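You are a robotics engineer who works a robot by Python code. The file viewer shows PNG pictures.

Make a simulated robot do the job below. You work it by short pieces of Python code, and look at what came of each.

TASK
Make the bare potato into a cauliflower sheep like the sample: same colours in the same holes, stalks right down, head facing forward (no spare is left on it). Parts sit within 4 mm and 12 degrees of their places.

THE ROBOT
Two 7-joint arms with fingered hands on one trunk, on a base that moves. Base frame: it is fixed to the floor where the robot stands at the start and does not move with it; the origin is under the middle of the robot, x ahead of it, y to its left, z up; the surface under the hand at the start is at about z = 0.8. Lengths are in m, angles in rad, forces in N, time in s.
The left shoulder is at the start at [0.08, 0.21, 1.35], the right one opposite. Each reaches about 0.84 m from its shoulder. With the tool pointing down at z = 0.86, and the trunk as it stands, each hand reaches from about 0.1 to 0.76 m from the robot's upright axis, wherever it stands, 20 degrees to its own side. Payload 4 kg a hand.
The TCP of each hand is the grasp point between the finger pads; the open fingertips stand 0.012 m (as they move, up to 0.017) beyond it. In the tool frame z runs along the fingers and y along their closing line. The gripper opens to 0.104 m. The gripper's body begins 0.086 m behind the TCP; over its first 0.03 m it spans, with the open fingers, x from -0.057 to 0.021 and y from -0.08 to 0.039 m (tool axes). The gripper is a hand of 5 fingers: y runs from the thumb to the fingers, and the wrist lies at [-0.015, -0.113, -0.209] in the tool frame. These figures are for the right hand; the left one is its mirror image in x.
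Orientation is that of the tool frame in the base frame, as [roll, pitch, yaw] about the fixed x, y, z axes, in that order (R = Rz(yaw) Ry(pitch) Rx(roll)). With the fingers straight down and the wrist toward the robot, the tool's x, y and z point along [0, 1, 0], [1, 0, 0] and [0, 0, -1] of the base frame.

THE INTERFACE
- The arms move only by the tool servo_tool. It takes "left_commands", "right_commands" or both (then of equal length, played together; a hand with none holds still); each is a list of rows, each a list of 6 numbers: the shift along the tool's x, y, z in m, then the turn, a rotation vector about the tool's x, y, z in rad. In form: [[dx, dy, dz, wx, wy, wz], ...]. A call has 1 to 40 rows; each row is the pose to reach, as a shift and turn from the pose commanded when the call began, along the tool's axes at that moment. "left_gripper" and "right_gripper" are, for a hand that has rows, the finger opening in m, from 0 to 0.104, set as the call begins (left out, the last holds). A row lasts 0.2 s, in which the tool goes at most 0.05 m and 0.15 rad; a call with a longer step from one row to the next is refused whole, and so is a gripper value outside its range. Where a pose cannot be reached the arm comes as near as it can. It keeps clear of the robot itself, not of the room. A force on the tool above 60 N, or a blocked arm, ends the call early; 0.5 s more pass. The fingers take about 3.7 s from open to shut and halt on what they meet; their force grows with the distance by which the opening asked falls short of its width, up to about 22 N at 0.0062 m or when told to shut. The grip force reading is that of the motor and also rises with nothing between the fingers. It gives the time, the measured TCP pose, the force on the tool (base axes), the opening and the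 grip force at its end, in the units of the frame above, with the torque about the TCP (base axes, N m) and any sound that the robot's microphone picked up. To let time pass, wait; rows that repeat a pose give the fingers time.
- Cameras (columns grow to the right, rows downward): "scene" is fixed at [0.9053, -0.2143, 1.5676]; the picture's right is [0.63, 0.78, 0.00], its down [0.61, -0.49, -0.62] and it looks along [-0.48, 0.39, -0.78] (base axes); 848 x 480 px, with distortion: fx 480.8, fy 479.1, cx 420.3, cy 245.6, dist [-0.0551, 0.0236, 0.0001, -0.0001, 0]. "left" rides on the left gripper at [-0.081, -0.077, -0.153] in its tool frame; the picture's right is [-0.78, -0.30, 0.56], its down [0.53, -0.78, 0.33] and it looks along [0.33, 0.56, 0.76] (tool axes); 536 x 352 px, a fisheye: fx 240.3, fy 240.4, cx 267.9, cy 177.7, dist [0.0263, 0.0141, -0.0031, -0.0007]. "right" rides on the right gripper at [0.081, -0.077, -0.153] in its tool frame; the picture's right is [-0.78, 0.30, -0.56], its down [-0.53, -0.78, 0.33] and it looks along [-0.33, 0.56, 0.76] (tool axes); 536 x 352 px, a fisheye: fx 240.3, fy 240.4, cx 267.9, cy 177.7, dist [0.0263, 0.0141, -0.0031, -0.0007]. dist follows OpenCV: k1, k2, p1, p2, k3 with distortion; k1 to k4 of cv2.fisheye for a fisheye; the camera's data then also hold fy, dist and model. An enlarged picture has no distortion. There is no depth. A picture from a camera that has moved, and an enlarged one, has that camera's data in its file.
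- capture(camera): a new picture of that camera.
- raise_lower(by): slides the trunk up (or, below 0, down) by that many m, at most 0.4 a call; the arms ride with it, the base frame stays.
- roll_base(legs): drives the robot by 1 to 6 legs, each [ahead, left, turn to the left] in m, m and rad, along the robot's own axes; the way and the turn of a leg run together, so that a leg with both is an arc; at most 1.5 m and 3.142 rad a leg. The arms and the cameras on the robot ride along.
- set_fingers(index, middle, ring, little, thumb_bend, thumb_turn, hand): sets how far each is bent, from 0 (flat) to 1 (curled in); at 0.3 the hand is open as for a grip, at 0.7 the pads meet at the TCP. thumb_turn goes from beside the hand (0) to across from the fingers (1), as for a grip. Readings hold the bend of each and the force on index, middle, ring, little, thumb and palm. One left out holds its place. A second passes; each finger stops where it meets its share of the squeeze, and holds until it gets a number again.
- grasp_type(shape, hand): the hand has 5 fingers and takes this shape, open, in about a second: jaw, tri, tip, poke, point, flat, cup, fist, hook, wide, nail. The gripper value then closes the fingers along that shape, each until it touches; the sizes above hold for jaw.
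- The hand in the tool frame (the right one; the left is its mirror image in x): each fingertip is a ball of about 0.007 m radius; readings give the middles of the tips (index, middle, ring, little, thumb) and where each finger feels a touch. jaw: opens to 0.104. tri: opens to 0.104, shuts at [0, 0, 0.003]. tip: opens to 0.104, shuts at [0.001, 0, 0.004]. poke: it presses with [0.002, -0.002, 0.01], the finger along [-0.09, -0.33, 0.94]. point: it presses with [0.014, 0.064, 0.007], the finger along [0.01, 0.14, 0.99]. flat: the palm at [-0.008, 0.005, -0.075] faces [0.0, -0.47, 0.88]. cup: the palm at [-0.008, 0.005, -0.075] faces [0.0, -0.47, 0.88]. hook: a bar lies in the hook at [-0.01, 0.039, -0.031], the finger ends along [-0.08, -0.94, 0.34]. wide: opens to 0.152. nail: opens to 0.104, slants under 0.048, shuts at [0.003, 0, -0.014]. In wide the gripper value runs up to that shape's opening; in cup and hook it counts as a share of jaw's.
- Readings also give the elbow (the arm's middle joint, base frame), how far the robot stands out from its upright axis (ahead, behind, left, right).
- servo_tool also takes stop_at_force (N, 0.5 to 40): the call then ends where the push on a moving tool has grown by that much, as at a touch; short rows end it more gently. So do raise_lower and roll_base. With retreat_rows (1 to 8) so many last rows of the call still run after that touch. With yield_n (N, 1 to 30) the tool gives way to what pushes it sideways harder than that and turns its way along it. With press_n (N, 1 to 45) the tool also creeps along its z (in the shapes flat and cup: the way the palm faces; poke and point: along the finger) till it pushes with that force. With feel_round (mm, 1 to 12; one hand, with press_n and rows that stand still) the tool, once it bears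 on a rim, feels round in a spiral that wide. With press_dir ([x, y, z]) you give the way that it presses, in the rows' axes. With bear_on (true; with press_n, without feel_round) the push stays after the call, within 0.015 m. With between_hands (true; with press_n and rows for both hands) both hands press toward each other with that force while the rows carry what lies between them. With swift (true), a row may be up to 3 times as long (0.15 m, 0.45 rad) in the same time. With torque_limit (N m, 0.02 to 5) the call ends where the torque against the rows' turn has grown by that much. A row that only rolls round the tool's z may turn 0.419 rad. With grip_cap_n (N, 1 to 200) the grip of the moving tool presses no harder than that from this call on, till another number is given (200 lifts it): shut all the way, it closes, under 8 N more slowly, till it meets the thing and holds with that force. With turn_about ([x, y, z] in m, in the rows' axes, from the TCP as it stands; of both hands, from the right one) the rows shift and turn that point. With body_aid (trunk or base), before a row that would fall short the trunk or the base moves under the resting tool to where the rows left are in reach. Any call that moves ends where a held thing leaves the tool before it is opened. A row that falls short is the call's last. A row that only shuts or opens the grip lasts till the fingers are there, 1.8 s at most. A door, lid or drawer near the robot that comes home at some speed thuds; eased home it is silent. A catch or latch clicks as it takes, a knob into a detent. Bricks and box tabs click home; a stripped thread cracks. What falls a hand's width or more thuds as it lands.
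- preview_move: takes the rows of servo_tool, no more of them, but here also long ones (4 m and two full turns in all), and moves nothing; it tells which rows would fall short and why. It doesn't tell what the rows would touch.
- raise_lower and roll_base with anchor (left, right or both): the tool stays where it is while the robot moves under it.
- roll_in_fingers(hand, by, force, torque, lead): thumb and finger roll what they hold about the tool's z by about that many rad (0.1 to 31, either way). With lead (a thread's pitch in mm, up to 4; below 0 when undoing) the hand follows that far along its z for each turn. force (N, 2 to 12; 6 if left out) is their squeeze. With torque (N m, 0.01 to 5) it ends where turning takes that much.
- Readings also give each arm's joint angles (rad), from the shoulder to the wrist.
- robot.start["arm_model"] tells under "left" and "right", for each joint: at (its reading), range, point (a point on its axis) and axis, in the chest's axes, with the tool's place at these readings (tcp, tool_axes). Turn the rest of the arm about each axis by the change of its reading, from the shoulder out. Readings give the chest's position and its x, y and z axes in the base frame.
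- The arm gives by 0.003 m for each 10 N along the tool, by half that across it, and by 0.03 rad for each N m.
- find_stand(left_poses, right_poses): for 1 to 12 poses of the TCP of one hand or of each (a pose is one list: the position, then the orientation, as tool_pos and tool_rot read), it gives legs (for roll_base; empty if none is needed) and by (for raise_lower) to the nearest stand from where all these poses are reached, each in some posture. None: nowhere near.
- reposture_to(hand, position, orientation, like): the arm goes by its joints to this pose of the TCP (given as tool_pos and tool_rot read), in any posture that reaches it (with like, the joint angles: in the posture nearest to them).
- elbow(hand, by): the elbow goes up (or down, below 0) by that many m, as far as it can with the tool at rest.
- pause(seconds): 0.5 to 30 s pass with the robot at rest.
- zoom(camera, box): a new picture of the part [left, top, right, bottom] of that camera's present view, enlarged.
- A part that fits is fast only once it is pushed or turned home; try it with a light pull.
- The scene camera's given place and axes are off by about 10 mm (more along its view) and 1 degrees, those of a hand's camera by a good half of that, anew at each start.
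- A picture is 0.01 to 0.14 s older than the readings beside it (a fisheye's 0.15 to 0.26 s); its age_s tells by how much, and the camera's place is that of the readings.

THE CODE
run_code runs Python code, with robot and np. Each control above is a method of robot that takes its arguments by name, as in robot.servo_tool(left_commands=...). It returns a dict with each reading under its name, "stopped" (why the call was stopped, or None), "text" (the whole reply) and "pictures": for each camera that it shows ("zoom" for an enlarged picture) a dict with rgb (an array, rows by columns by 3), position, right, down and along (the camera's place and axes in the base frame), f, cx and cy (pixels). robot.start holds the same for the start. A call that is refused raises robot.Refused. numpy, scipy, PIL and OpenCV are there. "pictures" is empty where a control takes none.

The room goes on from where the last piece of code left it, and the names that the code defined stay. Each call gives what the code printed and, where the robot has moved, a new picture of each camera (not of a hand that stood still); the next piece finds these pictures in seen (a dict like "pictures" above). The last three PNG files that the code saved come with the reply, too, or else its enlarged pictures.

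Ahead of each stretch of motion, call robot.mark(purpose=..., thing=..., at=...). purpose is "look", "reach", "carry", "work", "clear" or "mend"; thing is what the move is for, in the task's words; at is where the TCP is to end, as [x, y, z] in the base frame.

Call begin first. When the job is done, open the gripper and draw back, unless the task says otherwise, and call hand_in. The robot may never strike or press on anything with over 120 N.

Request:
begin()

```text
The code runs in /workdir/runs/start0.
clock: 0.0
left_tool_pos: [0.4127, 0.2467, 1.1255]
left_tool_rot: [-3.139, -0.001, 1.571]
left_force: [-0.3, -0.5, 0.3]
left_ft_torque: [-0.02, 0.0, -0.01]
left_gripper_width: 0.1039
left_finger_force: 0.0
left_shape: jaw
left_bend: [0.3, 0.3, 0.3, 0.3, 0.3, 0.97]
left_finger forces: [0.0, 0.0, 0.1, 0.1, 0.0, 0.1]
left_fingertips: [[-0.0064, 0.0588, 0.0034], [0.0121, 0.0591, 0.0041], [0.0279, 0.0603, -0.0002], [0.0436, 0.0559, -0.0193], [0.0006, -0.0594, 0.0024]]
left_joint angles: [0.293, 0.382, -0.066, 2.25, 0.175, -1.988, -0.099]
left_elbow: [0.1723, 0.2382, 1.0661]
right_tool_pos: [0.4686, -0.1284, 1.0489]
right_tool_rot: [-3.141, -0.001, 1.571]
right_force: [-0.7, 0.7, 0.6]
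right_ft_torque: [0.02, 0.01, -0.01]
right_gripper_width: 0.1038
right_finger_force: 0.0
right_shape: jaw
right_bend: [0.3, 0.3, 0.3, 0.3, 0.3, 0.97]
right_finger forces: [0.0, 0.0, 0.0, 0.0, 0.0, 0.0]
right_fingertips: [[0.0066, 0.0576, 0.0023], [-0.0111, 0.0587, 0.0042], [-0.0278, 0.0587, 0.0], [-0.0432, 0.057, -0.0187], [0.0, -0.0586, 0.0017]]
right_joint angles: [-0.375, 0.271, 0.155, 1.983, -0.168, -1.611, 0.15]
right_elbow: [0.1358, -0.1862, 1.0567]
trunk travel left (down, up): [-0.725, 0.115]
robot x, y, heading: [0.0004, 0.0019, -0.003]
stands out: [0.545, 0.27, 0.309, 0.293]
chest position: [0.0029, 0.001, 1.3508]
chest axes: [[1.0, 0.0, -0.002], [0.0, 1.0, -0.0003], [0.002, 0.0003, 1.0]]
at 0 s; pictures: scene, right, left
```

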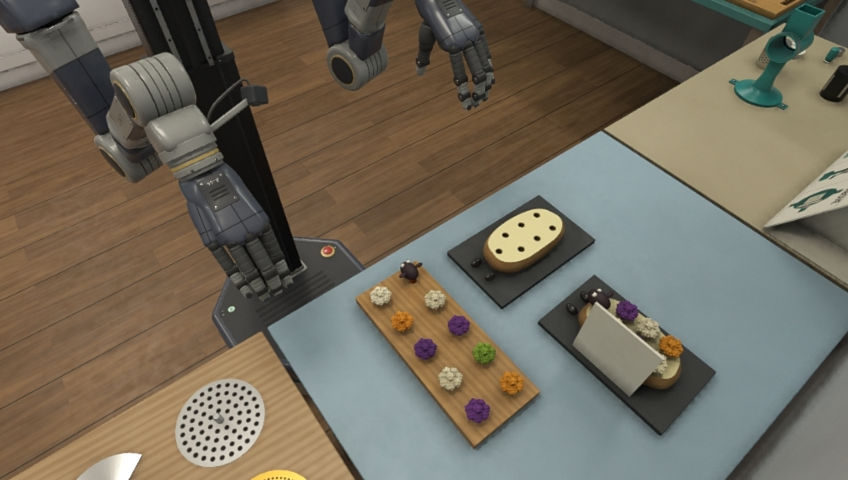

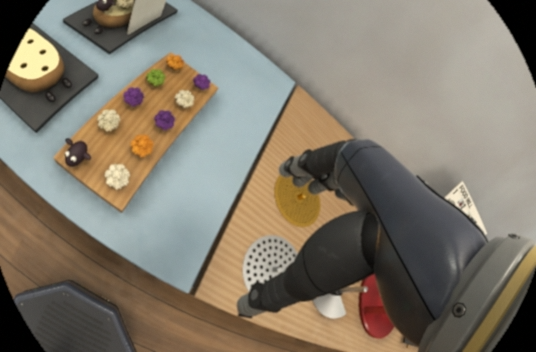

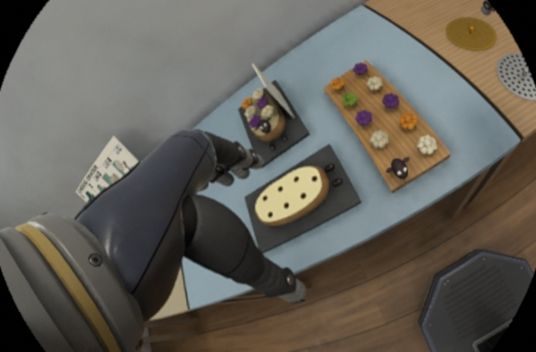

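```python
from PIL import Image
import cv2, json
def save(p,name): Image.fromarray(p['rgb']).save(name)
z1=robot.zoom(camera='scene',box=[440,180,610,310])['pictures']['zoom']
z2=robot.zoom(camera='scene',box=[540,270,720,420])['pictures']['zoom']
z3=robot.zoom(camera='left',box=[225,60,315,160])['pictures']['zoom']
save(z1,'a.png');save(z2,'b.png');save(z3,'c.png')
for z in (z1,z2,z3): print({k:(v if k!='rgb' else v.shape) for k,v in z.items()})
print(robot.start.keys())
print(robot.start['arm_model'])
for k,z in robot.start['pictures'].items(): print(k,{k:(v if k!='rgb' else v.shape) for k,v in z.items()})
```

```text
{'position': array([ 0.9053, -0.2143,  1.5676]), 'right': array([0.6292, 0.7773, 0.    ]), 'down': array([ 0.6076, -0.4919, -0.6236]), 'along': array([-0.4847,  0.3924, -0.7817]), 'f': 1759.9, 'cx': 37.4, 'cy': 243.0, 'age_s': 0.084, 'rgb': (482, 848, 3)}
{'position': array([ 0.9053, -0.2143,  1.5676]), 'right': array([0.6292, 0.7773, 0.    ]), 'down': array([ 0.6076, -0.4919, -0.6236]), 'along': array([-0.4847,  0.3924, -0.7817]), 'f': 1499.3, 'cx': -241.7, 'cy': -76.8, 'age_s': 0.084, 'rgb': (482, 848, 3)}
{'position': array([0.3355, 0.1655, 1.2779]), 'right': array([-0.2968, -0.7754, -0.5574]), 'down': array([-0.7768,  0.5355, -0.3313]), 'along': array([ 0.5555,  0.3346, -0.7612]), 'f': 1162.2, 'cx': 256.3, 'cy': 621.8, 'age_s': 0.244, 'rgb': (536, 536, 3)}
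dict_keys(['stopped', 'text', 'clock', 'left_tool_pos', 'left_tool_rot', 'left_force', 'left_ft_torque', 'left_gripper_width', 'left_finger_force', 'left_shape', 'left_bend', 'left_finger forces', 'left_fingertips', 'left_joint angles', 'left_elbow', 'right_tool_pos', 'right_tool_rot', 'right_force', 'right_ft_torque', 'right_gripper_width', 'right_finger_force', 'right_shape', 'right_bend', 'right_finger forces', 'right_fingertips', 'right_joint angles', 'right_elbow', 'trunk travel left (down, up)', 'robot x, y, heading', 'stands out', 'chest position', 'chest axes', 'pictures', 'arm_model'])
{'left': {'at': [0.29391, 0.38153, -0.06667, 2.24903, 0.17401, -1.98828, -0.10018], 'range': [[-1.8675, 1.8675], [-1.15192, 2.16421], [-2.56563, 2.56563], [0.03491, 2.56563], [-2.86234, 2.86234], [-2.00713, 2.00713], [-3.00197, 3.00197]], 'point': [[0.0772, 0.2095, 0.0703], [0.0773, 0.2095, 0.0003], [0.1096, 0.2193, -0.0831], [0.1667, 0.2379, -0.2853], [0.1958, 0.2424, -0.1918], [0.2937, 0.261, -0.0138], [0.336, 0.261, -0.0696]], 'axis': [[-0.002, -0.0003, 1.0], [0.2896, -0.9571, 0.0002], [-0.3582, -0.1082, 0.9274], [0.2298, -0.9729, -0.0247], [-0.4798, -0.0912, -0.8726], [0.0797, -0.995, 0.0601], [-0.6042, -0.0002, 0.7969]], 'slides': [False, False, False, False, False, False, False], 'tcp': [0.4078, 0.2461, -0.2227], 'tool_axes': [[0.0, 1.0, 0.0003], [1.0, 0.0, 0.0029], [0.0029, 0.0003, -1.0]]}, 'right': {'at': [-0.3749, 0.27018, 0.15551, 1.98182, -0.1679, -1.61024, 0.14923], 'range': [[-1.8675, 1.8675], [-1.15192, 2.16421], [-2.56563, 2.56563], [0.03491, 2.56563], [-2.86234, 2.86234], [-2.00713, 2.00713], [-3.00197, 3.00197]], 'point': [[0.0772, -0.2105, 0.0702], [0.0773, -0.2105, 0.0002], [0.0998, -0.2016, -0.0865], [0.1335, -0.1851, -0.2941], [0.1947, -0.1744, -0.2182], [0.3505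, -0.1441, -0.0901], [0.3928, -0.1441, -0.1459]], 'axis': [[0.002, 0.0003, -1.0], [0.3661, -0.9306, 0.0004], [0.2502, 0.098, -0.9632], [0.2229, -0.974, -0.0412], [0.7637, 0.1482, 0.6283], [0.1185, -0.9889, 0.0891], [0.604, 0.0006, -0.797]], 'slides': [False, False, False, False, False, False, False], 'tcp': [0.4646, -0.129, -0.299], 'tool_axes': [[0.0, 1.0, 0.0007], [1.0, 0.0, 0.0027], [0.0027, 0.0007, -1.0]]}}
scene {'position': array([ 0.9053, -0.2143,  1.5676]), 'right': array([0.6292, 0.7773, 0.    ]), 'down': array([ 0.6076, -0.4919, -0.6236]), 'along': array([-0.4847,  0.3924, -0.7817]), 'f': 480.8, 'cx': 420.3, 'cy': 245.6, 'fy': 479.1, 'dist': array([-0.0551,  0.0236,  0.0001, -0.0001,  0.    ]), 'model': 'radial', 'age_s': 0.084, 'rgb': (480, 848, 3)}
right {'position': array([ 0.3907, -0.0436,  1.2008]), 'right': array([ 0.2952, -0.7763,  0.557 ]), 'down': array([-0.7776, -0.5338, -0.332 ]), 'along': array([ 0.5551, -0.3351, -0.7612]), 'f': 240.3, 'cx': 267.9, 'cy': 177.7, 'fy': 240.4, 'dist': array([ 0.0263,  0.0141, -0.0031, -0.0007]), 'model': 'fisheye', 'age_s': 0.201, 'rgb': (352, 536, 3)}
left {'position': array([0.3355, 0.1655, 1.2779]), 'right': array([-0.2968, -0.7754, -0.5574]), 'down': array([-0.7768,  0.5355, -0.3313]), 'along': array([ 0.5555,  0.3346, -0.7612]), 'f': 240.3, 'cx': 267.9, 'cy': 177.7, 'fy': 240.4, 'dist': array([ 0.0263,  0.0141, -0.0031, -0.0007]), 'model': 'fisheye', 'age_s': 0.244, 'rgb': (352, 536, 3)}
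at 0 s; pictures: a.png, b.png, c.png
```

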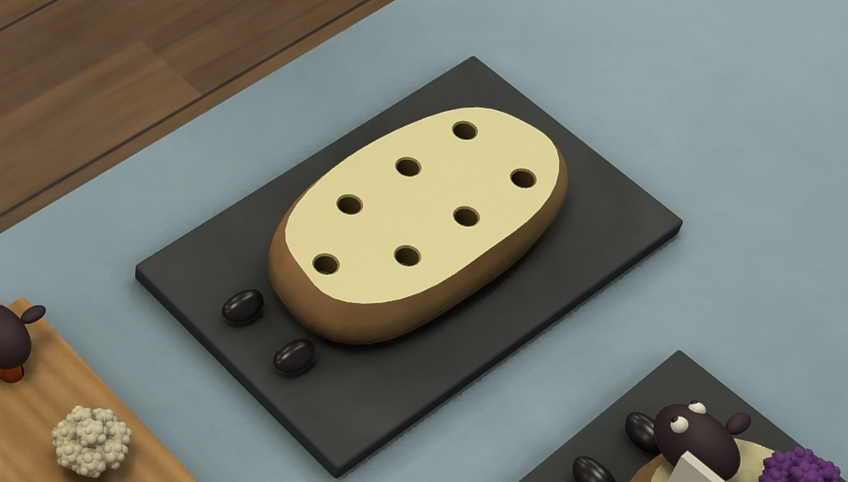

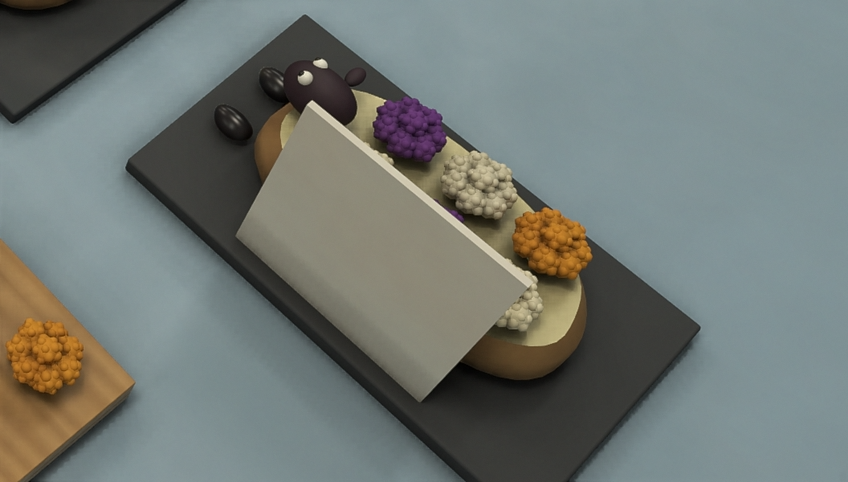

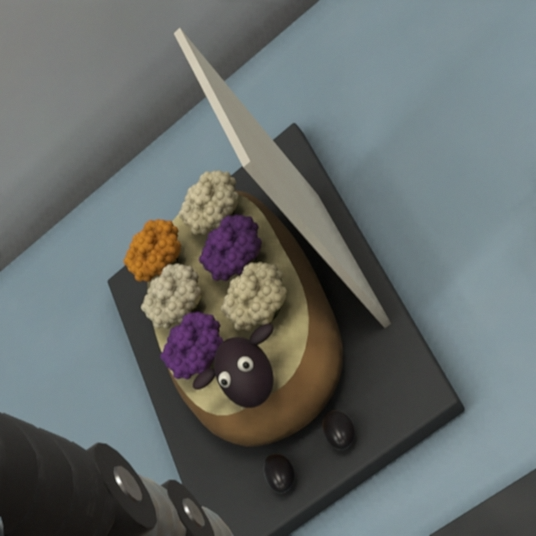

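```python
Z={}
Z['s_pot']=z1;Z['s_sample']=z2;Z['l_sample']=z3
Z['s_board']=robot.zoom(camera='scene',box=[345,250,545,450])['pictures']['zoom']
Z['r_board']=robot.zoom(camera='right',box=[45,45,225,215])['pictures']['zoom']
Z['l_board']=robot.zoom(camera='left',box=[315,50,460,195])['pictures']['zoom']
save(Z['s_board'],'a.png');save(Z['r_board'],'b.png');save(Z['l_board'],'c.png')
```

```text
at 0 s; pictures: a.png, b.png, c.png
```

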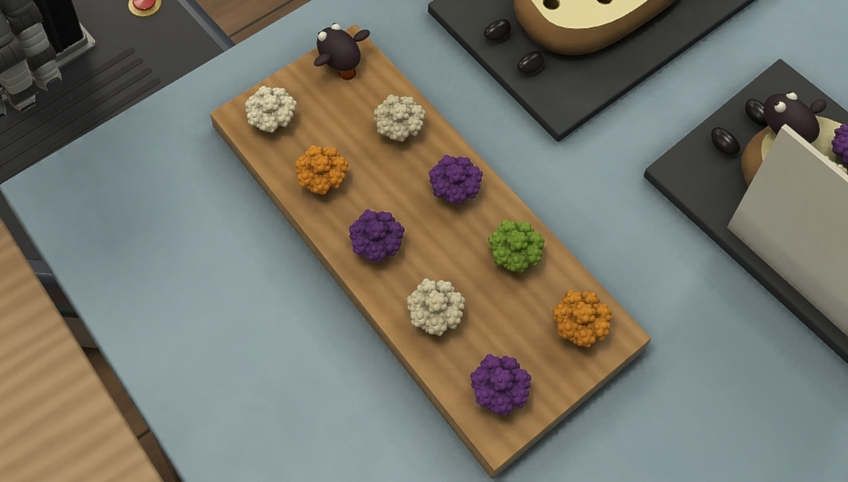

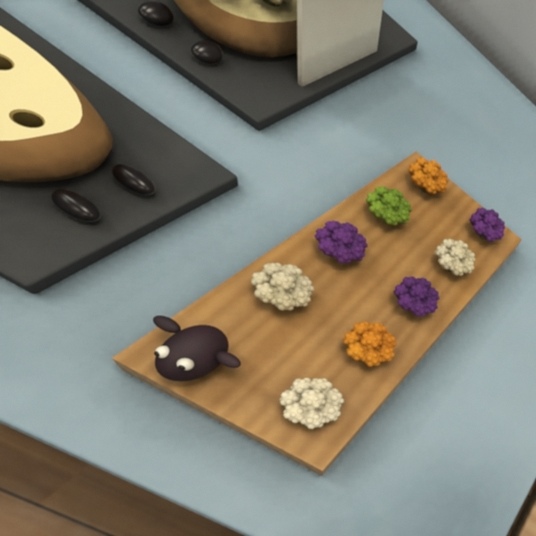

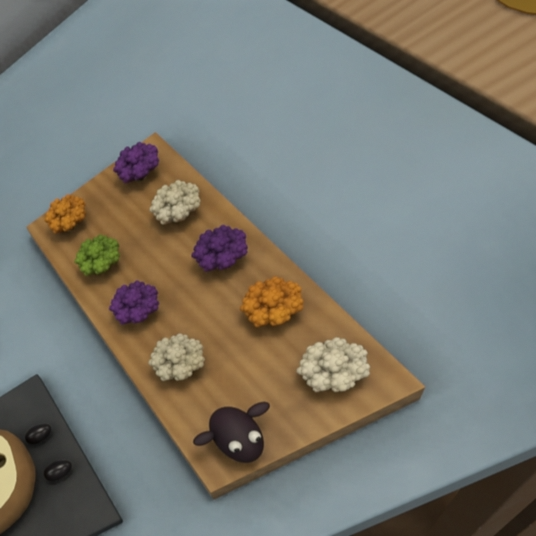

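```python
Z['s_head']=robot.zoom(camera='scene',box=[360,245,460,325])['pictures']['zoom']
Z['r_head']=robot.zoom(camera='right',box=[52,120,132,200])['pictures']['zoom']
Z['l_head']=robot.zoom(camera='left',box=[375,125,445,195])['pictures']['zoom']
save(Z['s_head'],'a.png');save(Z['r_head'],'b.png');save(Z['l_head'],'c.png')
```

```text
at 0 s; pictures: a.png, b.png, c.png
```

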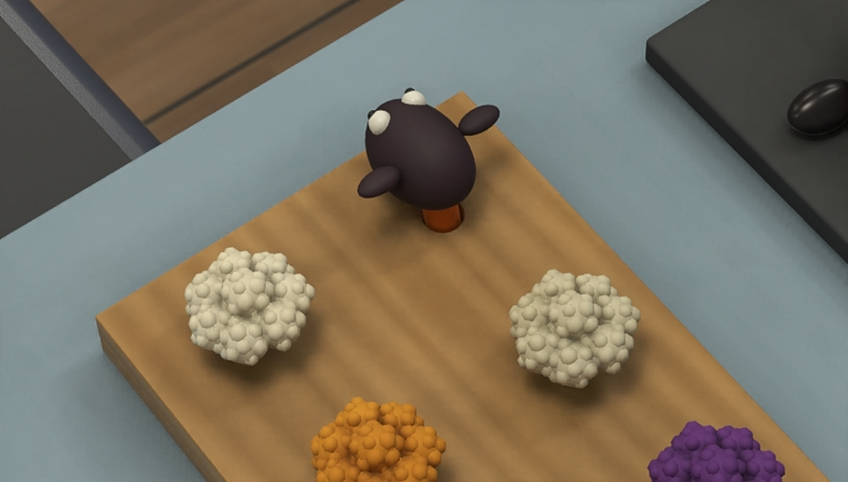

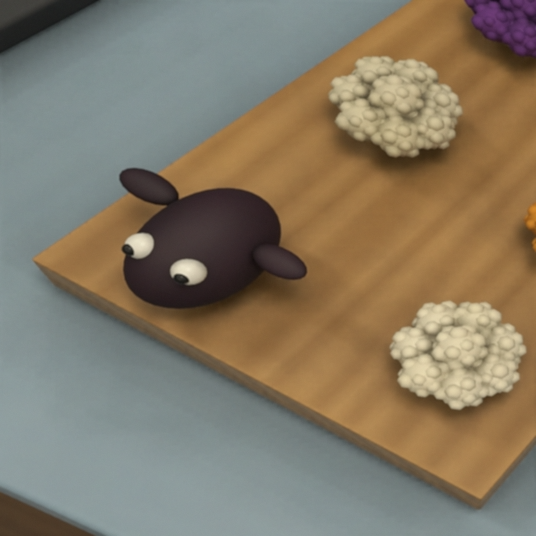

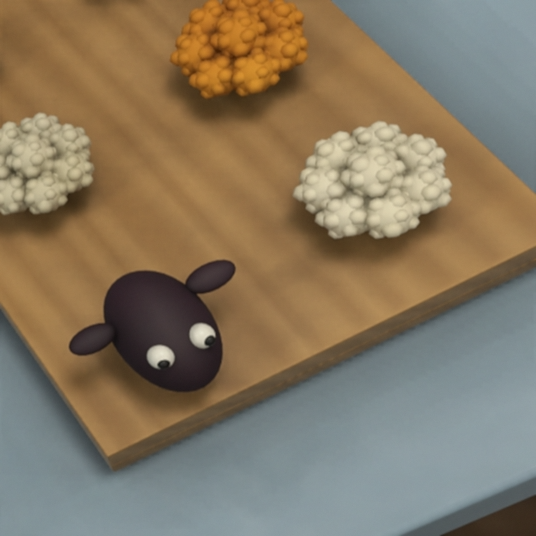

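```python
Z['l_pot']=robot.zoom(camera='left',box=[240,135,365,260])['pictures']['zoom']
Z['r_pot']=robot.zoom(camera='right',box=[0,20,110,135])['pictures']['zoom']
Z['r_sample']=robot.zoom(camera='right',box=[60,0,180,70])['pictures']['zoom']
save(Z['l_pot'],'a.png');save(Z['r_pot'],'b.png');save(Z['r_sample'],'c.png')
for k,z in Z.items(): print(k,{k:(v if k!='rgb' else v.shape) for k,v in z.items()})
```

```text
s_pot {'position': array([ 0.9053, -0.2143,  1.5676]), 'right': array([0.6292, 0.7773, 0.    ]), 'down': array([ 0.6076, -0.4919, -0.6236]), 'along': array([-0.4847,  0.3924, -0.7817]), 'f': 1759.9, 'cx': 37.4, 'cy': 243.0, 'age_s': 0.084, 'rgb': (482, 848, 3)}
s_sample {'position': array([ 0.9053, -0.2143,  1.5676]), 'right': array([0.6292, 0.7773, 0.    ]), 'down': array([ 0.6076, -0.4919, -0.6236]), 'along': array([-0.4847,  0.3924, -0.7817]), 'f': 1499.3, 'cx': -241.7, 'cy': -76.8, 'age_s': 0.084, 'rgb': (482, 848, 3)}
l_sample {'position': array([0.3355, 0.1655, 1.2779]), 'right': array([-0.2968, -0.7754, -0.5574]), 'down': array([-0.7768,  0.5355, -0.3313]), 'along': array([ 0.5555,  0.3346, -0.7612]), 'f': 1162.2, 'cx': 256.3, 'cy': 621.8, 'age_s': 0.244, 'rgb': (536, 536, 3)}
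s_board {'position': array([ 0.9053, -0.2143,  1.5676]), 'right': array([0.6292, 0.7773, 0.    ]), 'down': array([ 0.6076, -0.4919, -0.6236]), 'along': array([-0.4847,  0.3924, -0.7817]), 'f': 1139.8, 'cx': 364.4, 'cy': -10.6, 'age_s': 0.084, 'rgb': (482, 848, 3)}
r_board {'position': array([ 0.3907, -0.0436,  1.2008]), 'right': array([ 0.2952, -0.7763,  0.557 ]), 'down': array([-0.7776, -0.5338, -0.332 ]), 'along': array([ 0.5551, -0.3351, -0.7612]), 'f': 420.1, 'cx': 612.1, 'cy': 405.1, 'age_s': 0.201, 'rgb': (536, 536, 3)}
l_board {'position': array([0.3355, 0.1655, 1.2779]), 'right': array([-0.2968, -0.7754, -0.5574]), 'down': array([-0.7768,  0.5355, -0.3313]), 'along': array([ 0.5555,  0.3346, -0.7612]), 'f': 582.4, 'cx': -116.0, 'cy': 458.1, 'age_s': 0.244, 'rgb': (536, 536, 3)}
s_head {'position': array([ 0.9053, -0.2143,  1.5676]), 'right': array([0.6292, 0.7773, 0.    ]), 'down': array([ 0.6076, -0.4919, -0.6236]), 'along': array([-0.4847,  0.3924, -0.7817]), 'f': 2881.0, 'cx': 485.8, 'cy': 3.5, 'age_s': 0.084, 'rgb': (482, 848, 3)}
r_head {'position': array([ 0.3907, -0.0436,  1.2008]), 'right': array([ 0.2952, -0.7763,  0.557 ]), 'down': array([-0.7776, -0.5338, -0.332 ]), 'along': array([ 0.5551, -0.3351, -0.7612]), 'f': 895.5, 'cx': 1098.4, 'cy': 359.2, 'age_s': 0.201, 'rgb': (536, 536, 3)}
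l_head {'position': array([0.3355, 0.1655, 1.2779]), 'right': array([-0.2968, -0.7754, -0.5574]), 'down': array([-0.7768,  0.5355, -0.3313]), 'along': array([ 0.5555,  0.3346, -0.7612]), 'f': 1258.9, 'cx': -598.4, 'cy': 382.2, 'age_s': 0.244, 'rgb': (536, 536, 3)}
l_pot {'position': array([0.3355, 0.1655, 1.2779]), 'right': array([-0.2968, -0.7754, -0.5574]), 'down': array([-0.7768,  0.5355, -0.3313]), 'along': array([ 0.5555,  0.3346, -0.7612]), 'f': 950.8, 'cx': 115.2, 'cy': 179.5, 'age_s': 0.244, 'rgb': (536, 536, 3)}
r_pot {'position': array([ 0.3907, -0.0436,  1.2008]), 'right': array([ 0.2952, -0.7763,  0.557 ]), 'down': array([-0.7776, -0.5338, -0.332 ]), 'along': array([ 0.5551, -0.3351, -0.7612]), 'f': 276.7, 'cx': 593.1, 'cy': 593.1, 'age_s': 0.201, 'rgb': (536, 536, 3)}
r_sample {'position': array([ 0.3907, -0.0436,  1.2008]), 'right': array([ 0.2952, -0.7763,  0.557 ]), 'down': array([-0.7776, -0.5338, -0.332 ]), 'along': array([ 0.5551, -0.3351, -0.7612]), 'f': 511.5, 'cx': 744.3, 'cy': 713.5, 'age_s': 0.201, 'rgb': (536, 536, 3)}
at 0 s; pictures: a.png, b.png, c.png
```

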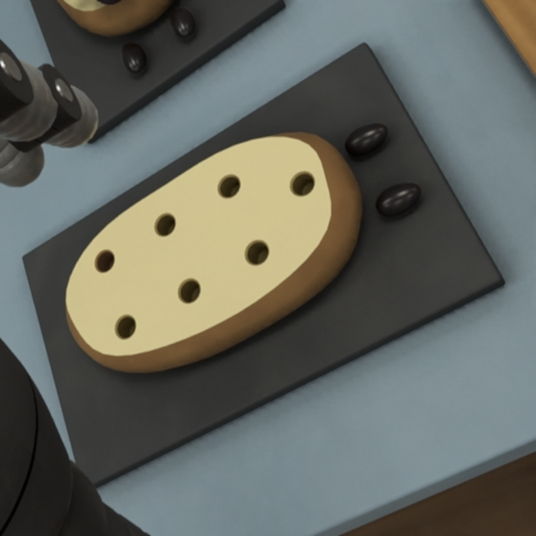

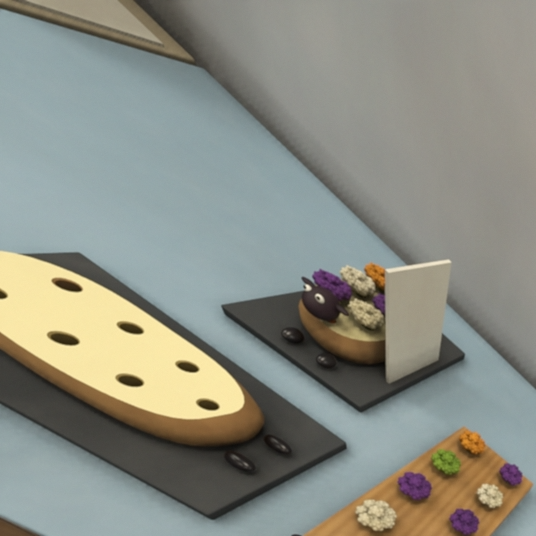

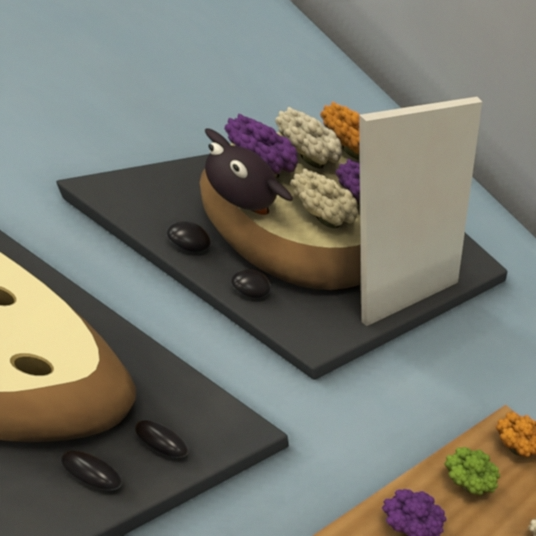

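```python
from scipy.spatial.transform import Rotation as Rot
from scipy.optimize import least_squares
from scipy import ndimage as ndi
def camR(p): 
    R=np.stack([p['right'],p['down'],p['along']],1); u,s,vt=np.linalg.svd(R); return u@vt
def nray(p,uv):
    uv=np.array(uv,float)
    if p.get('model')=='fisheye':
        K=np.array([[p['f'],0,p['cx']],[0,p['fy'],p['cy']],[0,0,1]])
        x=cv2.fisheye.undistortPoints(uv.reshape(1,1,2),K,np.array(p['dist'],float)).ravel()
    elif p.get('model')=='radial':
        K=np.array([[p['f'],0,p['cx']],[0,p['fy'],p['cy']],[0,0,1]])
        x=cv2.undistortPoints(uv.reshape(1,1,2),K,np.array(p['dist'],float)).ravel()
    else: x=np.array([(uv[0]-p['cx'])/p['f'],(uv[1]-p['cy'])/p['f']])
    d=np.array([x[0],x[1],1]); return d/np.linalg.norm(d)
def ray(p,uv): return np.array(p['position']),camR(p)@nray(p,uv)
def onz(p,uv,z):
    o,d=ray(p,uv); return o+d*(z-o[2])/d[2]
def tri(rays):
    A=np.zeros((3,3));b=np.zeros(3)
    for o,d in rays:
        M=np.eye(3)-np.outer(d,d);A+=M;b+=M@o
    X=np.linalg.solve(A,b)
    return X,[round(1000*np.linalg.norm(np.cross(X-o,d)),1) for o,d in rays]
def hole_c(p,uv,r=20,frac=0.85):
    im=p['rgb'].astype(float).mean(2); u,v=int(uv[0]),int(uv[1])
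    u0,v0=max(u-r,0),max(v-r,0)
    w=im[v0:v+r+1,u0:u+r+1]; bg=np.percentile(w,80)
    m=w<bg*frac; l,n=ndi.label(m); k=l[v-v0,u-u0]
    m=ndi.binary_fill_holes(l==k); yy,xx=np.nonzero(m)
    return (xx.mean()+u0,yy.mean()+v0),m.sum()
obs={}
H={'H':{'s_pot':(326,264),'l_pot':(302,184),'r_pot':(208,404)},
'L1':{'s_pot':(407,256),'l_pot':(229,186),'r_pot':(187,367)},
'L2':{'s_pot':(466,216),'l_pot':(165,225),'r_pot':(130,327)},
'L3':{'s_pot':(523,178),'l_pot':(105,261),'r_pot':(67,285)},
'R1':{'s_pot':(349,204),'l_pot':(257,253),'r_pot':(130,380)},
'R2':{'s_pot':(408,167),'l_pot':(189,291),'r_pot':(63,338)},
'R3':{'s_pot':(465,130),'l_pot':(126,327)}}
for n,o in H.items():
    obs[n]=[(k,hole_c(Z[k],uv)[0]) for k,uv in o.items()]
obs['sl1']=[('s_pot',(136,267)),('l_pot',(504,281)),('r_board',(34,288))]
obs['sl2']=[('s_pot',(336,469)),('l_pot',(365,43)),('r_board',(237,177))]
obs['sl3']=[('s_pot',(682,220)),('l_pot',(23,258)),('r_pot',(78,253))]
obs['b1']=[('s_head',(97,318)),('r_head',(481,500)),('l_board',(424,387))]
obs['b2']=[('s_head',(460,91)),('r_head',(33,260)),('l_head',(110,457))]
obs['b3']=[('s_board',(650,339)),('r_board',(416,152)),('l_board',(27,229))]
obs['b4']=[('s_board',(493,473)),('r_board',(521,238)),('l_board',(156,132))]
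obs['eyeL']=[('s_head',(379,122)),('r_head',(188,272)),('l_head',(202,336))]
obs['eyeR']=[('s_head',(414,100)),('r_head',(139,246)),('l_head',(160,358))]
obs['earL']=[('s_head',(378,182)),('r_head',(280,261)),('l_head',(211,276))]
obs['earR']=[('s_head',(479,120)),('r_head',(149,186)),('l_head',(92,339))]
obs['headc']=[('s_head',(421,154)),('r_head',(202,247)),('l_head',(163,331))]
obs['card1']=[('s_sample',(311,102)),('l_sample',(245,163)),('r_sample',(363,118))]
obs['card2']=[('s_sample',(530,286)),('l_sample',(178,32)),('r_sample',(478,100))]
obs['seyeL']=[('s_sample',(305,78)),('l_sample',(245,364)),('r_sample',(238,169))]
obs['seyeR']=[('s_sample',(320,65)),('l_sample',(224,379)),('r_sample',(216,149))]
obs['ss1']=[('s_sample',(126,163)),('l_sample',(464,406)),('r_sample',(313,371))]
for n,o in obs.items():
    X,e=tri([ray(Z[k],uv) for k,uv in o]); print(n,X.round(4),e)
```

```text
H [0.5695 0.2506 0.8574] [np.float64(2.6), np.float64(5.0), np.float64(2.5)]
L1 [0.5921 0.2861 0.8578] [np.float64(2.2), np.float64(4.6), np.float64(2.7)]
L2 [0.5937 0.328  0.8586] [np.float64(1.8), np.float64(4.3), np.float64(2.9)]
L3 [0.5952 0.3698 0.8595] [np.float64(1.5), np.float64(3.9), np.float64(3.1)]
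R1 [0.5495 0.2873 0.8586] [np.float64(2.4), np.float64(4.7), np.float64(2.6)]
R2 [0.5511 0.3291 0.8594] [np.float64(1.9), np.float64(4.4), np.float64(2.8)]
R3 [0.553  0.3702 0.8636] [np.float64(2.4), np.float64(2.4)]
sl1 [0.4894 0.1947 0.8183] [np.float64(3.1), np.float64(5.5), np.float64(2.8)]
sl2 [0.6463 0.1898 0.8176] [np.float64(3.3), np.float64(5.8), np.float64(2.8)]
sl3 [0.6545 0.4431 0.8227] [np.float64(1.6), np.float64(3.7), np.float64(3.9)]
b1 [ 0.4671 -0.0054  0.8218] [np.float64(5.0), np.float64(3.9), np.float64(8.5)]
b2 [0.4713 0.1321 0.8273] [np.float64(4.5), np.float64(2.6), np.float64(6.8)]
b3 [0.7997 0.1213 0.8225] [np.float64(2.6), np.float64(3.8), np.float64(5.5)]
b4 [ 0.7966 -0.018   0.8215] [np.float64(3.7), np.float64(2.6), np.float64(6.0)]
eyeL [0.4816 0.0927 0.8551] [np.float64(4.7), np.float64(2.7), np.float64(7.0)]
eyeR [0.4818 0.1058 0.8555] [np.float64(4.4), np.float64(2.8), np.float64(6.8)]
earL [0.4978 0.0796 0.8527] [np.float64(4.7), np.float64(2.6), np.float64(6.8)]
earR [0.4991 0.1173 0.8535] [np.float64(4.3), np.float64(2.6), np.float64(6.5)]
headc [0.4929 0.0992 0.845 ] [np.float64(4.2), np.float64(2.7), np.float64(6.4)]
card1 [0.7779 0.2295 0.9557] [np.float64(1.6), np.float64(3.7), np.float64(3.2)]
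card2 [0.8976 0.2292 0.9539] [np.float64(1.4), np.float64(3.6), np.float64(3.3)]
seyeL [0.7516 0.2902 0.8857] [np.float64(1.6), np.float64(4.0), np.float64(3.2)]
seyeR [0.7516 0.3028 0.8867] [np.float64(1.8), np.float64(4.1), np.float64(3.1)]
ss1 [0.7076 0.218  0.8149] [np.float64(2.1), np.float64(3.8), np.float64(2.2)]
at 0 s; pictures: none, as the robot has not moved
```

```python
Z['s_rh']=robot.zoom(camera='scene',box=[190,210,320,310])['pictures']['zoom']
Z['s_lh']=robot.zoom(camera='scene',box=[400,20,520,120])['pictures']['zoom']
Z['l_f']=robot.zoom(camera='left',box=[170,130,350,320])['pictures']['zoom']
def proj(p,X):
    x=camR(p).T@(np.array(X)-p['position'])
    if p.get('model')=='fisheye':
        K=np.array([[p['f'],0,p['cx']],[0,p['fy'],p['cy']],[0,0,1]])
        return cv2.fisheye.projectPoints(x.reshape(1,1,3),np.zeros(3),np.zeros(3),K,np.array(p['dist'],float))[0].ravel()
    if p.get('model')=='radial':
        K=np.array([[p['f'],0,p['cx']],[0,p['fy'],p['cy']],[0,0,1]])
        return cv2.projectPoints(x.reshape(1,1,3),np.zeros(3),np.zeros(3),K,np.array(p['dist'],float))[0].ravel()
    return np.array([p['f']*x[0]/x[2]+p['cx'],p['f']*x[1]/x[2]+p['cy']])
def pose(r,h): return np.array(r[h+'_tool_pos']),Rot.from_euler('xyz',r[h+'_tool_rot']).as_matrix()
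def drawtips(p,r,h):
    im=p['rgb'].copy(); P,R=pose(r,h)
    for t in r[h+'_fingertips']:
        X=P+R@np.array(t); uv=proj(p,X); rad=p['f']*0.007/((X-p['position'])@p['along'])
        cv2.circle(im,(int(round(uv[0])),int(round(uv[1]))),int(round(rad)),(255,0,0),1)
    return im
Image.fromarray(drawtips(Z['s_rh'],robot.start,'right')).save('a.png')
Image.fromarray(drawtips(Z['s_lh'],robot.start,'left')).save('b.png')
Image.fromarray(drawtips(Z['l_f'],robot.start,'left')).save('c.png')
```

```text
at 0 s; pictures: a.png, b.png, c.png
```

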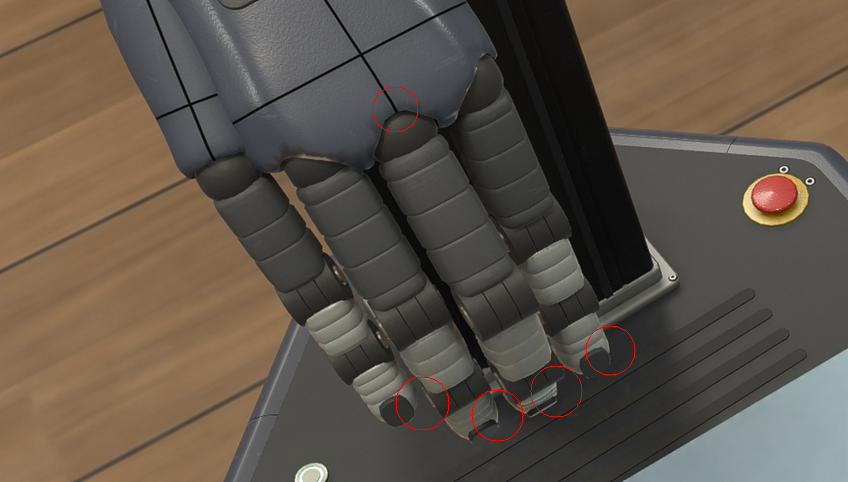

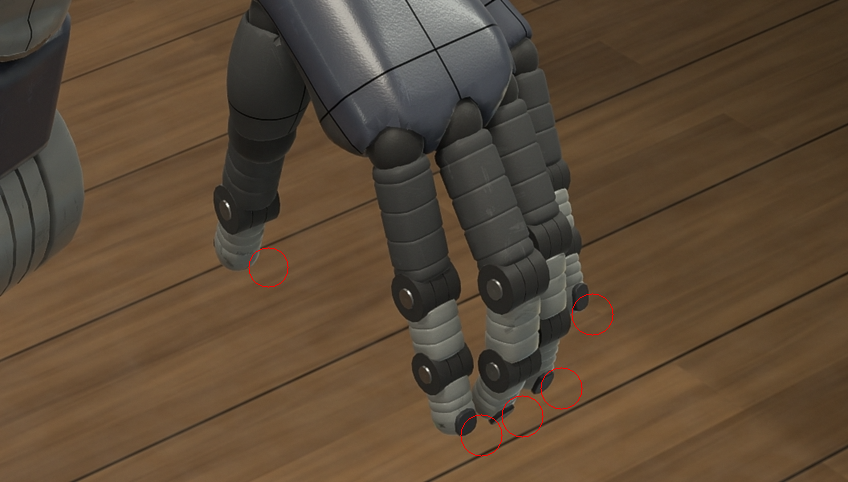

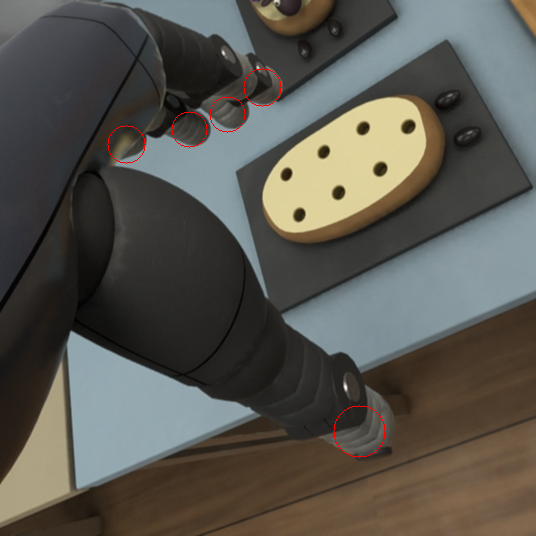

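```python
Z['l_f1']=robot.zoom(camera='left',box=[205,135,270,200])['pictures']['zoom']
Z['l_f2']=robot.zoom(camera='left',box=[255,255,320,320])['pictures']['zoom']
Z['r_f1']=robot.zoom(camera='right',box=[270,140,335,205])['pictures']['zoom']
Z['r_f2']=robot.zoom(camera='right',box=[225,265,290,330])['pictures']['zoom']
Image.fromarray(np.hstack([drawtips(Z[k],robot.start,'left') for k in ('l_f1','l_f2')])).save('a.png')
Image.fromarray(np.hstack([drawtips(Z[k],robot.start,'right') for k in ('r_f1','r_f2')])).save('b.png')
```

```text
at 0 s; pictures: a.png, b.png
```

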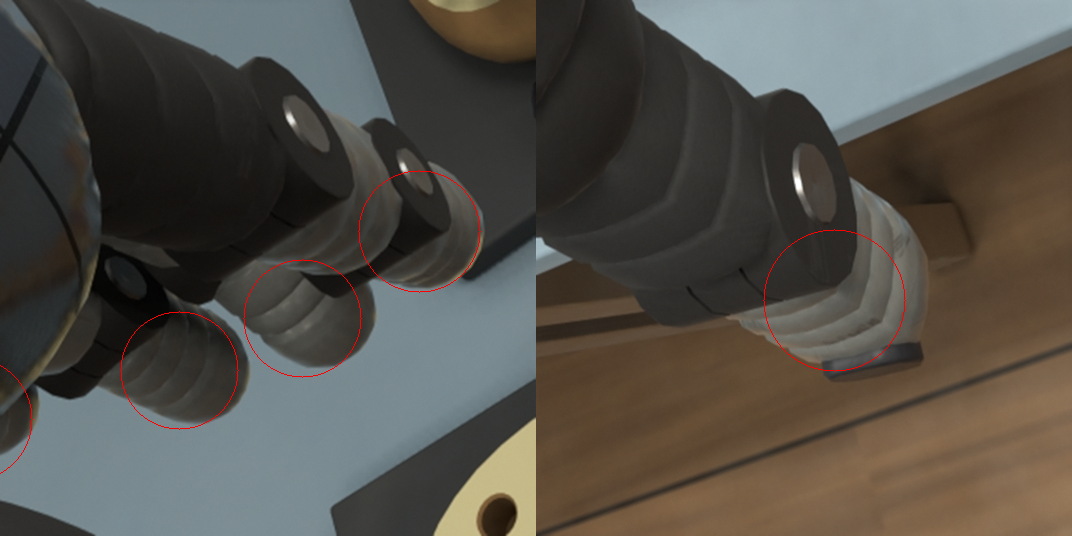

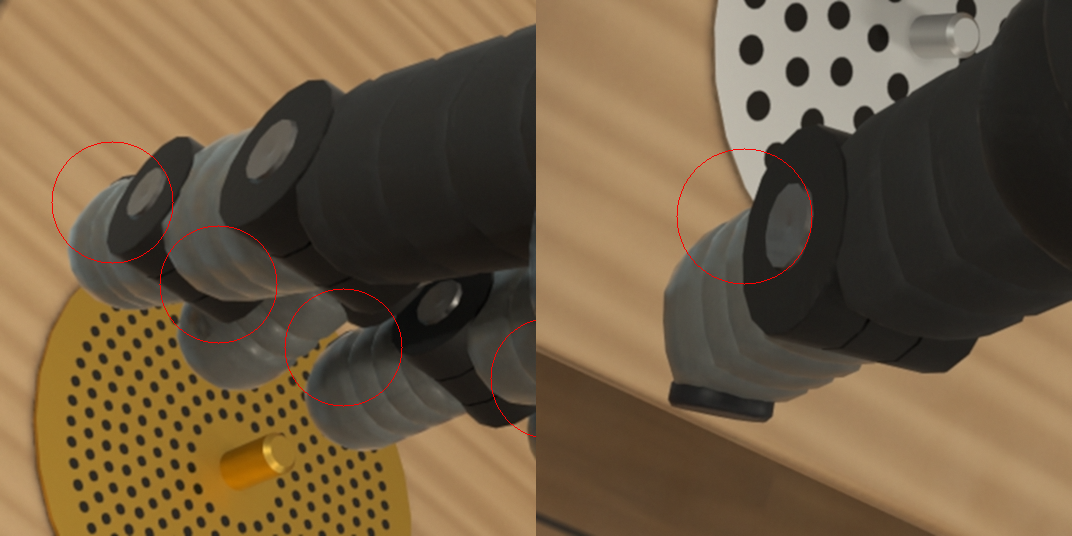

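```python
tipsR=np.array([[0.006,0.059,0.003],[-0.011,0.059,0.004],[-0.028,0.06,0],[-0.043,0.057,-0.019],[0,-0.06,0.002]])
tipsL=tipsR*[-1,1,1]
PL,RL=pose(robot.start,'left');PR,RR=pose(robot.start,'right')
TL=PL+tipsL@RL.T;TR=PR+tipsR@RR.T
known=[('l_f1',(425,228),TL[0],.001),('l_f1',(317,309),TL[1],.001),('l_f1',(191,365),TL[2],.001),('l_f2',(322,292),TL[4],.0015),
('r_f1',(129,250),TR[0],.001),('r_f1',(237,331),TR[1],.001),('r_f1',(366,392),TR[2],.001),('r_f2',(197,328),TR[4],.0015),
('s_rh',(584,347),TR[0],.0015),('s_rh',(532,390),TR[1],.0015),('s_rh',(474,413),TR[2],.0015),('s_rh',(392,401),TR[3],.0015),
('s_lh',(237,250),TL[4],.0015),('s_lh',(452,414),TL[0],.0015),('s_lh',(495,398),TL[1],.0015)]
# florets: top knob
fl={'W1':[('s_head',(245,287)),('r_head',(460,346)),('l_head',(373,171))],
    'W2':[('s_head',(574,311)),('r_head',(395,95)),('l_head',(30,159))]}
obs.update(fl)
CAL={c:np.zeros(6) for c in 'slr'}
def corr(p,c,cal=None):
    v=(cal or CAL)[c]; R=camR(p); q=dict(p); R2=R@Rot.from_rotvec(v[3:]).as_matrix()
    q['position']=np.array(p['position'])+R@v[:3]; q['right'],q['down'],q['along']=R2.T; return q
planes=[['H','L1','L2','L3','R1','R2','R3'],['sl1','sl2','sl3','ss1'],['b1','b2','b3','b4'],['card1','card2'],['eyeL','eyeR'],['earL','earR'],['seyeL','seyeR']]
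sig={n:0.0003 for n in H}
def BA(verbose=True,posesig=0.0004,rotsig=0.002):
    names=list(obs)
    X0=np.array([tri([ray(corr(Z[k],k[0]),uv) for k,uv in obs[n]])[0] for n in names])
    keys=sorted({k for n in names for k,_ in obs[n]}|{k[0] for k in known})
    stn={};
    for k in keys: stn.setdefault((k[0],)+tuple(np.round(Z[k]['position'],4)),len(stn))
    si={k:stn[(k[0],)+tuple(np.round(Z[k]['position'],4))] for k in keys}; ns=len(stn)
    O=[(k,nray(Z[k],uv),i,sig.get(n,0.0007)) for i,n in enumerate(names) for k,uv in obs[n]]
    K=[(k,nray(Z[k],uv),X,s) for k,uv,X,s in known]
    Rs={k:camR(Z[k]) for k in keys}
    def res(v):
        cal={c:v[6*i:6*i+6] for i,c in enumerate('slr')}; S=v[18:18+6*ns].reshape(-1,6); X=v[18+6*ns:].reshape(-1,3); r=[]
        cp={}
        for k in keys:
            w=cal[k[0]]+S[si[k]]
            cp[k]=(Z[k]['position']+Rs[k]@w[:3],Rs[k]@Rot.from_rotvec(w[3:]).as_matrix())
        for k,d,i,s in O:
            o,R=cp[k]; r+=list(np.cross(X[i]-o,R@d)/s)
        for k,d,Y,s in K:
            o,R=cp[k]; r+=list(np.cross(Y-o,R@d)/s)
        for pl in planes:
            z=np.array([X[names.index(n),2] for n in pl if n in names]); r+=list((z-z.mean())/0.0003)
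        for c,(a,b) in zip('slr',[(.01,.015),(.005,.008),(.005,.008)]): r+=list(cal[c][:3]/a)+list(cal[c][3:]/b)
        r+=list((S[:,:3]/posesig).ravel())+list((S[:,3:]/rotsig).ravel())
        return np.array(r)
    s=least_squares(res,np.r_[np.concatenate([CAL[c] for c in 'slr']),np.zeros(6*ns),X0.ravel()],loss='soft_l1',f_scale=2,x_scale=0.001)
    for i,c in enumerate('slr'): CAL[c]=s.x[6*i:6*i+6]
    sd=np.sqrt(np.diag(np.linalg.inv(s.jac.T@s.jac)))
    X=s.x[18+6*ns:].reshape(-1,3); SD=sd[18+6*ns:].reshape(-1,3)
    if verbose:
        print('cost',s.cost,len(s.fun)); 
        for c in 'slr': print(c,CAL[c].round(4))
        for n,x,e in zip(names,X,SD): print(n,x.round(4),(e*1000).round(1),[float(a) for a in tri([ray(corr(Z[k],k[0]),uv) for k,uv in obs[n]])[1]])
    return dict(zip(names,X))
PT=BA()
```

```text
cost 28.000654177959774 335
s [ 0.0053 -0.0029  0.0023 -0.0093  0.0035  0.0086]
l [-0.0034  0.0014 -0.0022  0.0033  0.0112 -0.0012]
r [-0.0008 -0.0044  0.0061  0.0057  0.0001 -0.0024]
H [0.5761 0.253  0.8504] [1.  1.  1.4] [0.1, 0.2, 0.1]
L1 [0.599  0.289  0.8505] [1.1 1.1 1.4] [0.1, 0.2, 0.2]
L2 [0.6008 0.3319 0.8505] [1.1 1.3 1.4] [0.1, 0.2, 0.2]
L3 [0.6026 0.3747 0.8506] [1.2 1.5 1.4] [0.1, 0.2, 0.3]
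R1 [0.5561 0.2908 0.8505] [1.  1.1 1.4] [0.2, 0.2, 0.1]
R2 [0.5579 0.3336 0.8505] [1.1 1.3 1.4] [0.1, 0.2, 0.2]
R3 [0.5597 0.3764 0.8505] [1.1 1.4 1.5] [0.1, 0.1]
sl1 [0.495  0.1963 0.8119] [1.1 1.  1.6] [1.1, 1.0, 1.6]
sl2 [0.6528 0.1906 0.812 ] [1.2 1.1 1.6] [0.6, 0.7, 0.2]
sl3 [0.663  0.4492 0.8121] [1.5 2.  1.6] [0.5, 0.0, 0.4]
b1 [ 0.4715 -0.0055  0.8208] [1.  0.8 1.5] [0.1, 0.7, 0.7]
b2 [0.4764 0.1333 0.8209] [0.9 0.9 1.5] [0.2, 0.1, 0.2]
b3 [0.8053 0.1206 0.8207] [1.6 1.2 1.5] [0.3, 0.9, 0.7]
b4 [ 0.801  -0.0189  0.8209] [1.6 1.  1.5] [1.0, 1.1, 0.2]
eyeL [0.4866 0.0932 0.8509] [0.9 0.8 1.4] [0.3, 0.1, 0.3]
eyeR [0.4869 0.1065 0.8509] [0.9 0.8 1.4] [0.1, 0.2, 0.3]
earL [0.5028 0.08   0.8489] [0.9 0.8 1.4] [0.2, 0.2, 0.1]
earR [0.5043 0.118  0.8489] [0.9 0.8 1.4] [0.1, 0.1, 0.2]
headc [0.498  0.0997 0.8407] [0.9 0.9 1.6] [0.3, 0.4, 0.4]
card1 [0.785  0.2307 0.9519] [1.3 1.2 1.3] [0.6, 0.6, 1.0]
card2 [0.9039 0.2295 0.9517] [1.6 1.4 1.4] [0.1, 0.4, 0.5]
seyeL [0.7589 0.2917 0.8809] [1.4 1.4 1.5] [0.2, 0.5, 0.5]
seyeR [0.7593 0.3048 0.881 ] [1.4 1.4 1.5] [0.4, 0.6, 0.3]
ss1 [0.7141 0.2181 0.8118] [1.4 1.2 1.6] [0.2, 1.3, 1.2]
W1 [0.5066 0.027  0.8474] [0.9 0.8 1.5] [0.3, 0.5, 0.7]
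W2 [0.5742 0.0967 0.8463] [1.  0.8 1.5] [0.3, 0.5, 0.4]
at 0 s; pictures: none, as the robot has not moved
```

```python
CN={'s':'scene','l':'left','r':'right'}
def zoomat(c,X,half=20,base=None):
    base=base or robot.capture(camera=CN[c])['pictures'][CN[c]]
    u,v=proj(corr(base,c),X); h,w=base['rgb'].shape[:2]
    box=[int(max(0,u-half)),int(max(0,v-half)),int(min(w,u+half)),int(min(h,v+half))]
    return robot.zoom(camera=CN[c],box=box)['pictures']['zoom']
def lookat(p,c,X,span=0.06,n=400):
    # virtual pinhole camera centred on X, upright, calibrated
    q=corr(p,c); a=np.array(X)-q['position']; D=np.linalg.norm(a); a/=D
    r=np.cross(a,[0,0,1]); r/=np.linalg.norm(r); d=np.cross(a,r); f=n*D/span
    v=dict(position=q['position'],right=r,down=d,along=a,f=f,cx=(n-1)/2,cy=(n-1)/2)
    Kv=np.array([[f,0,v['cx']],[0,f,v['cy']],[0,0,1]]);Kq=np.array([[q['f'],0,q['cx']],[0,q['f'],q['cy']],[0,0,1]])
    Hm=Kq@camR(q).T@camR(v)@np.linalg.inv(Kv)
    v['rgb']=cv2.warpPerspective(p['rgb'],Hm,(n,n),flags=cv2.INTER_CUBIC|cv2.WARP_INVERSE_MAP); v['Hm']=Hm
    return v
sb=corr(Z['s_board'],'s')
F0={n:onz(sb,uv,0.839) for n,uv in dict(W1=(270,108),W2=(399,118),O1=(321,169),P1=(456,179),P2=(376,235),G=(516,246),W3=(436,306),O2=(582,318),P3=(501,384)).items()}
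for n in F0: print(n,F0[n].round(4))
V={}
for n in ['W1','W2','O1','P1','P2','W3']:
    for c in 'slr':
        Z[c+'_'+n]=zoomat(c,F0[n],22,robot.start['pictures'][CN[c]]); V[c,n]=lookat(Z[c+'_'+n],c,F0[n])
for fn,ns in zip('abc',[['W1','W2'],['O1','P1'],['P2','W3']]):
    Image.fromarray(np.vstack([np.hstack([V[c,n]['rgb'] for c in 'slr']) for n in ns])).save(fn+'.png')
```

```text
W1 [0.5066 0.0269 0.839 ]
W2 [0.575  0.0958 0.839 ]
O1 [0.5717 0.0244 0.839 ]
P1 [0.6399 0.0941 0.839 ]
P2 [0.6368 0.0218 0.839 ]
G [0.7047 0.091  0.839 ]
W3 [0.7018 0.0197 0.839 ]
O2 [0.7696 0.0887 0.839 ]
P3 [0.7671 0.0171 0.839 ]
at 0 s; pictures: a.png, b.png, c.png
```

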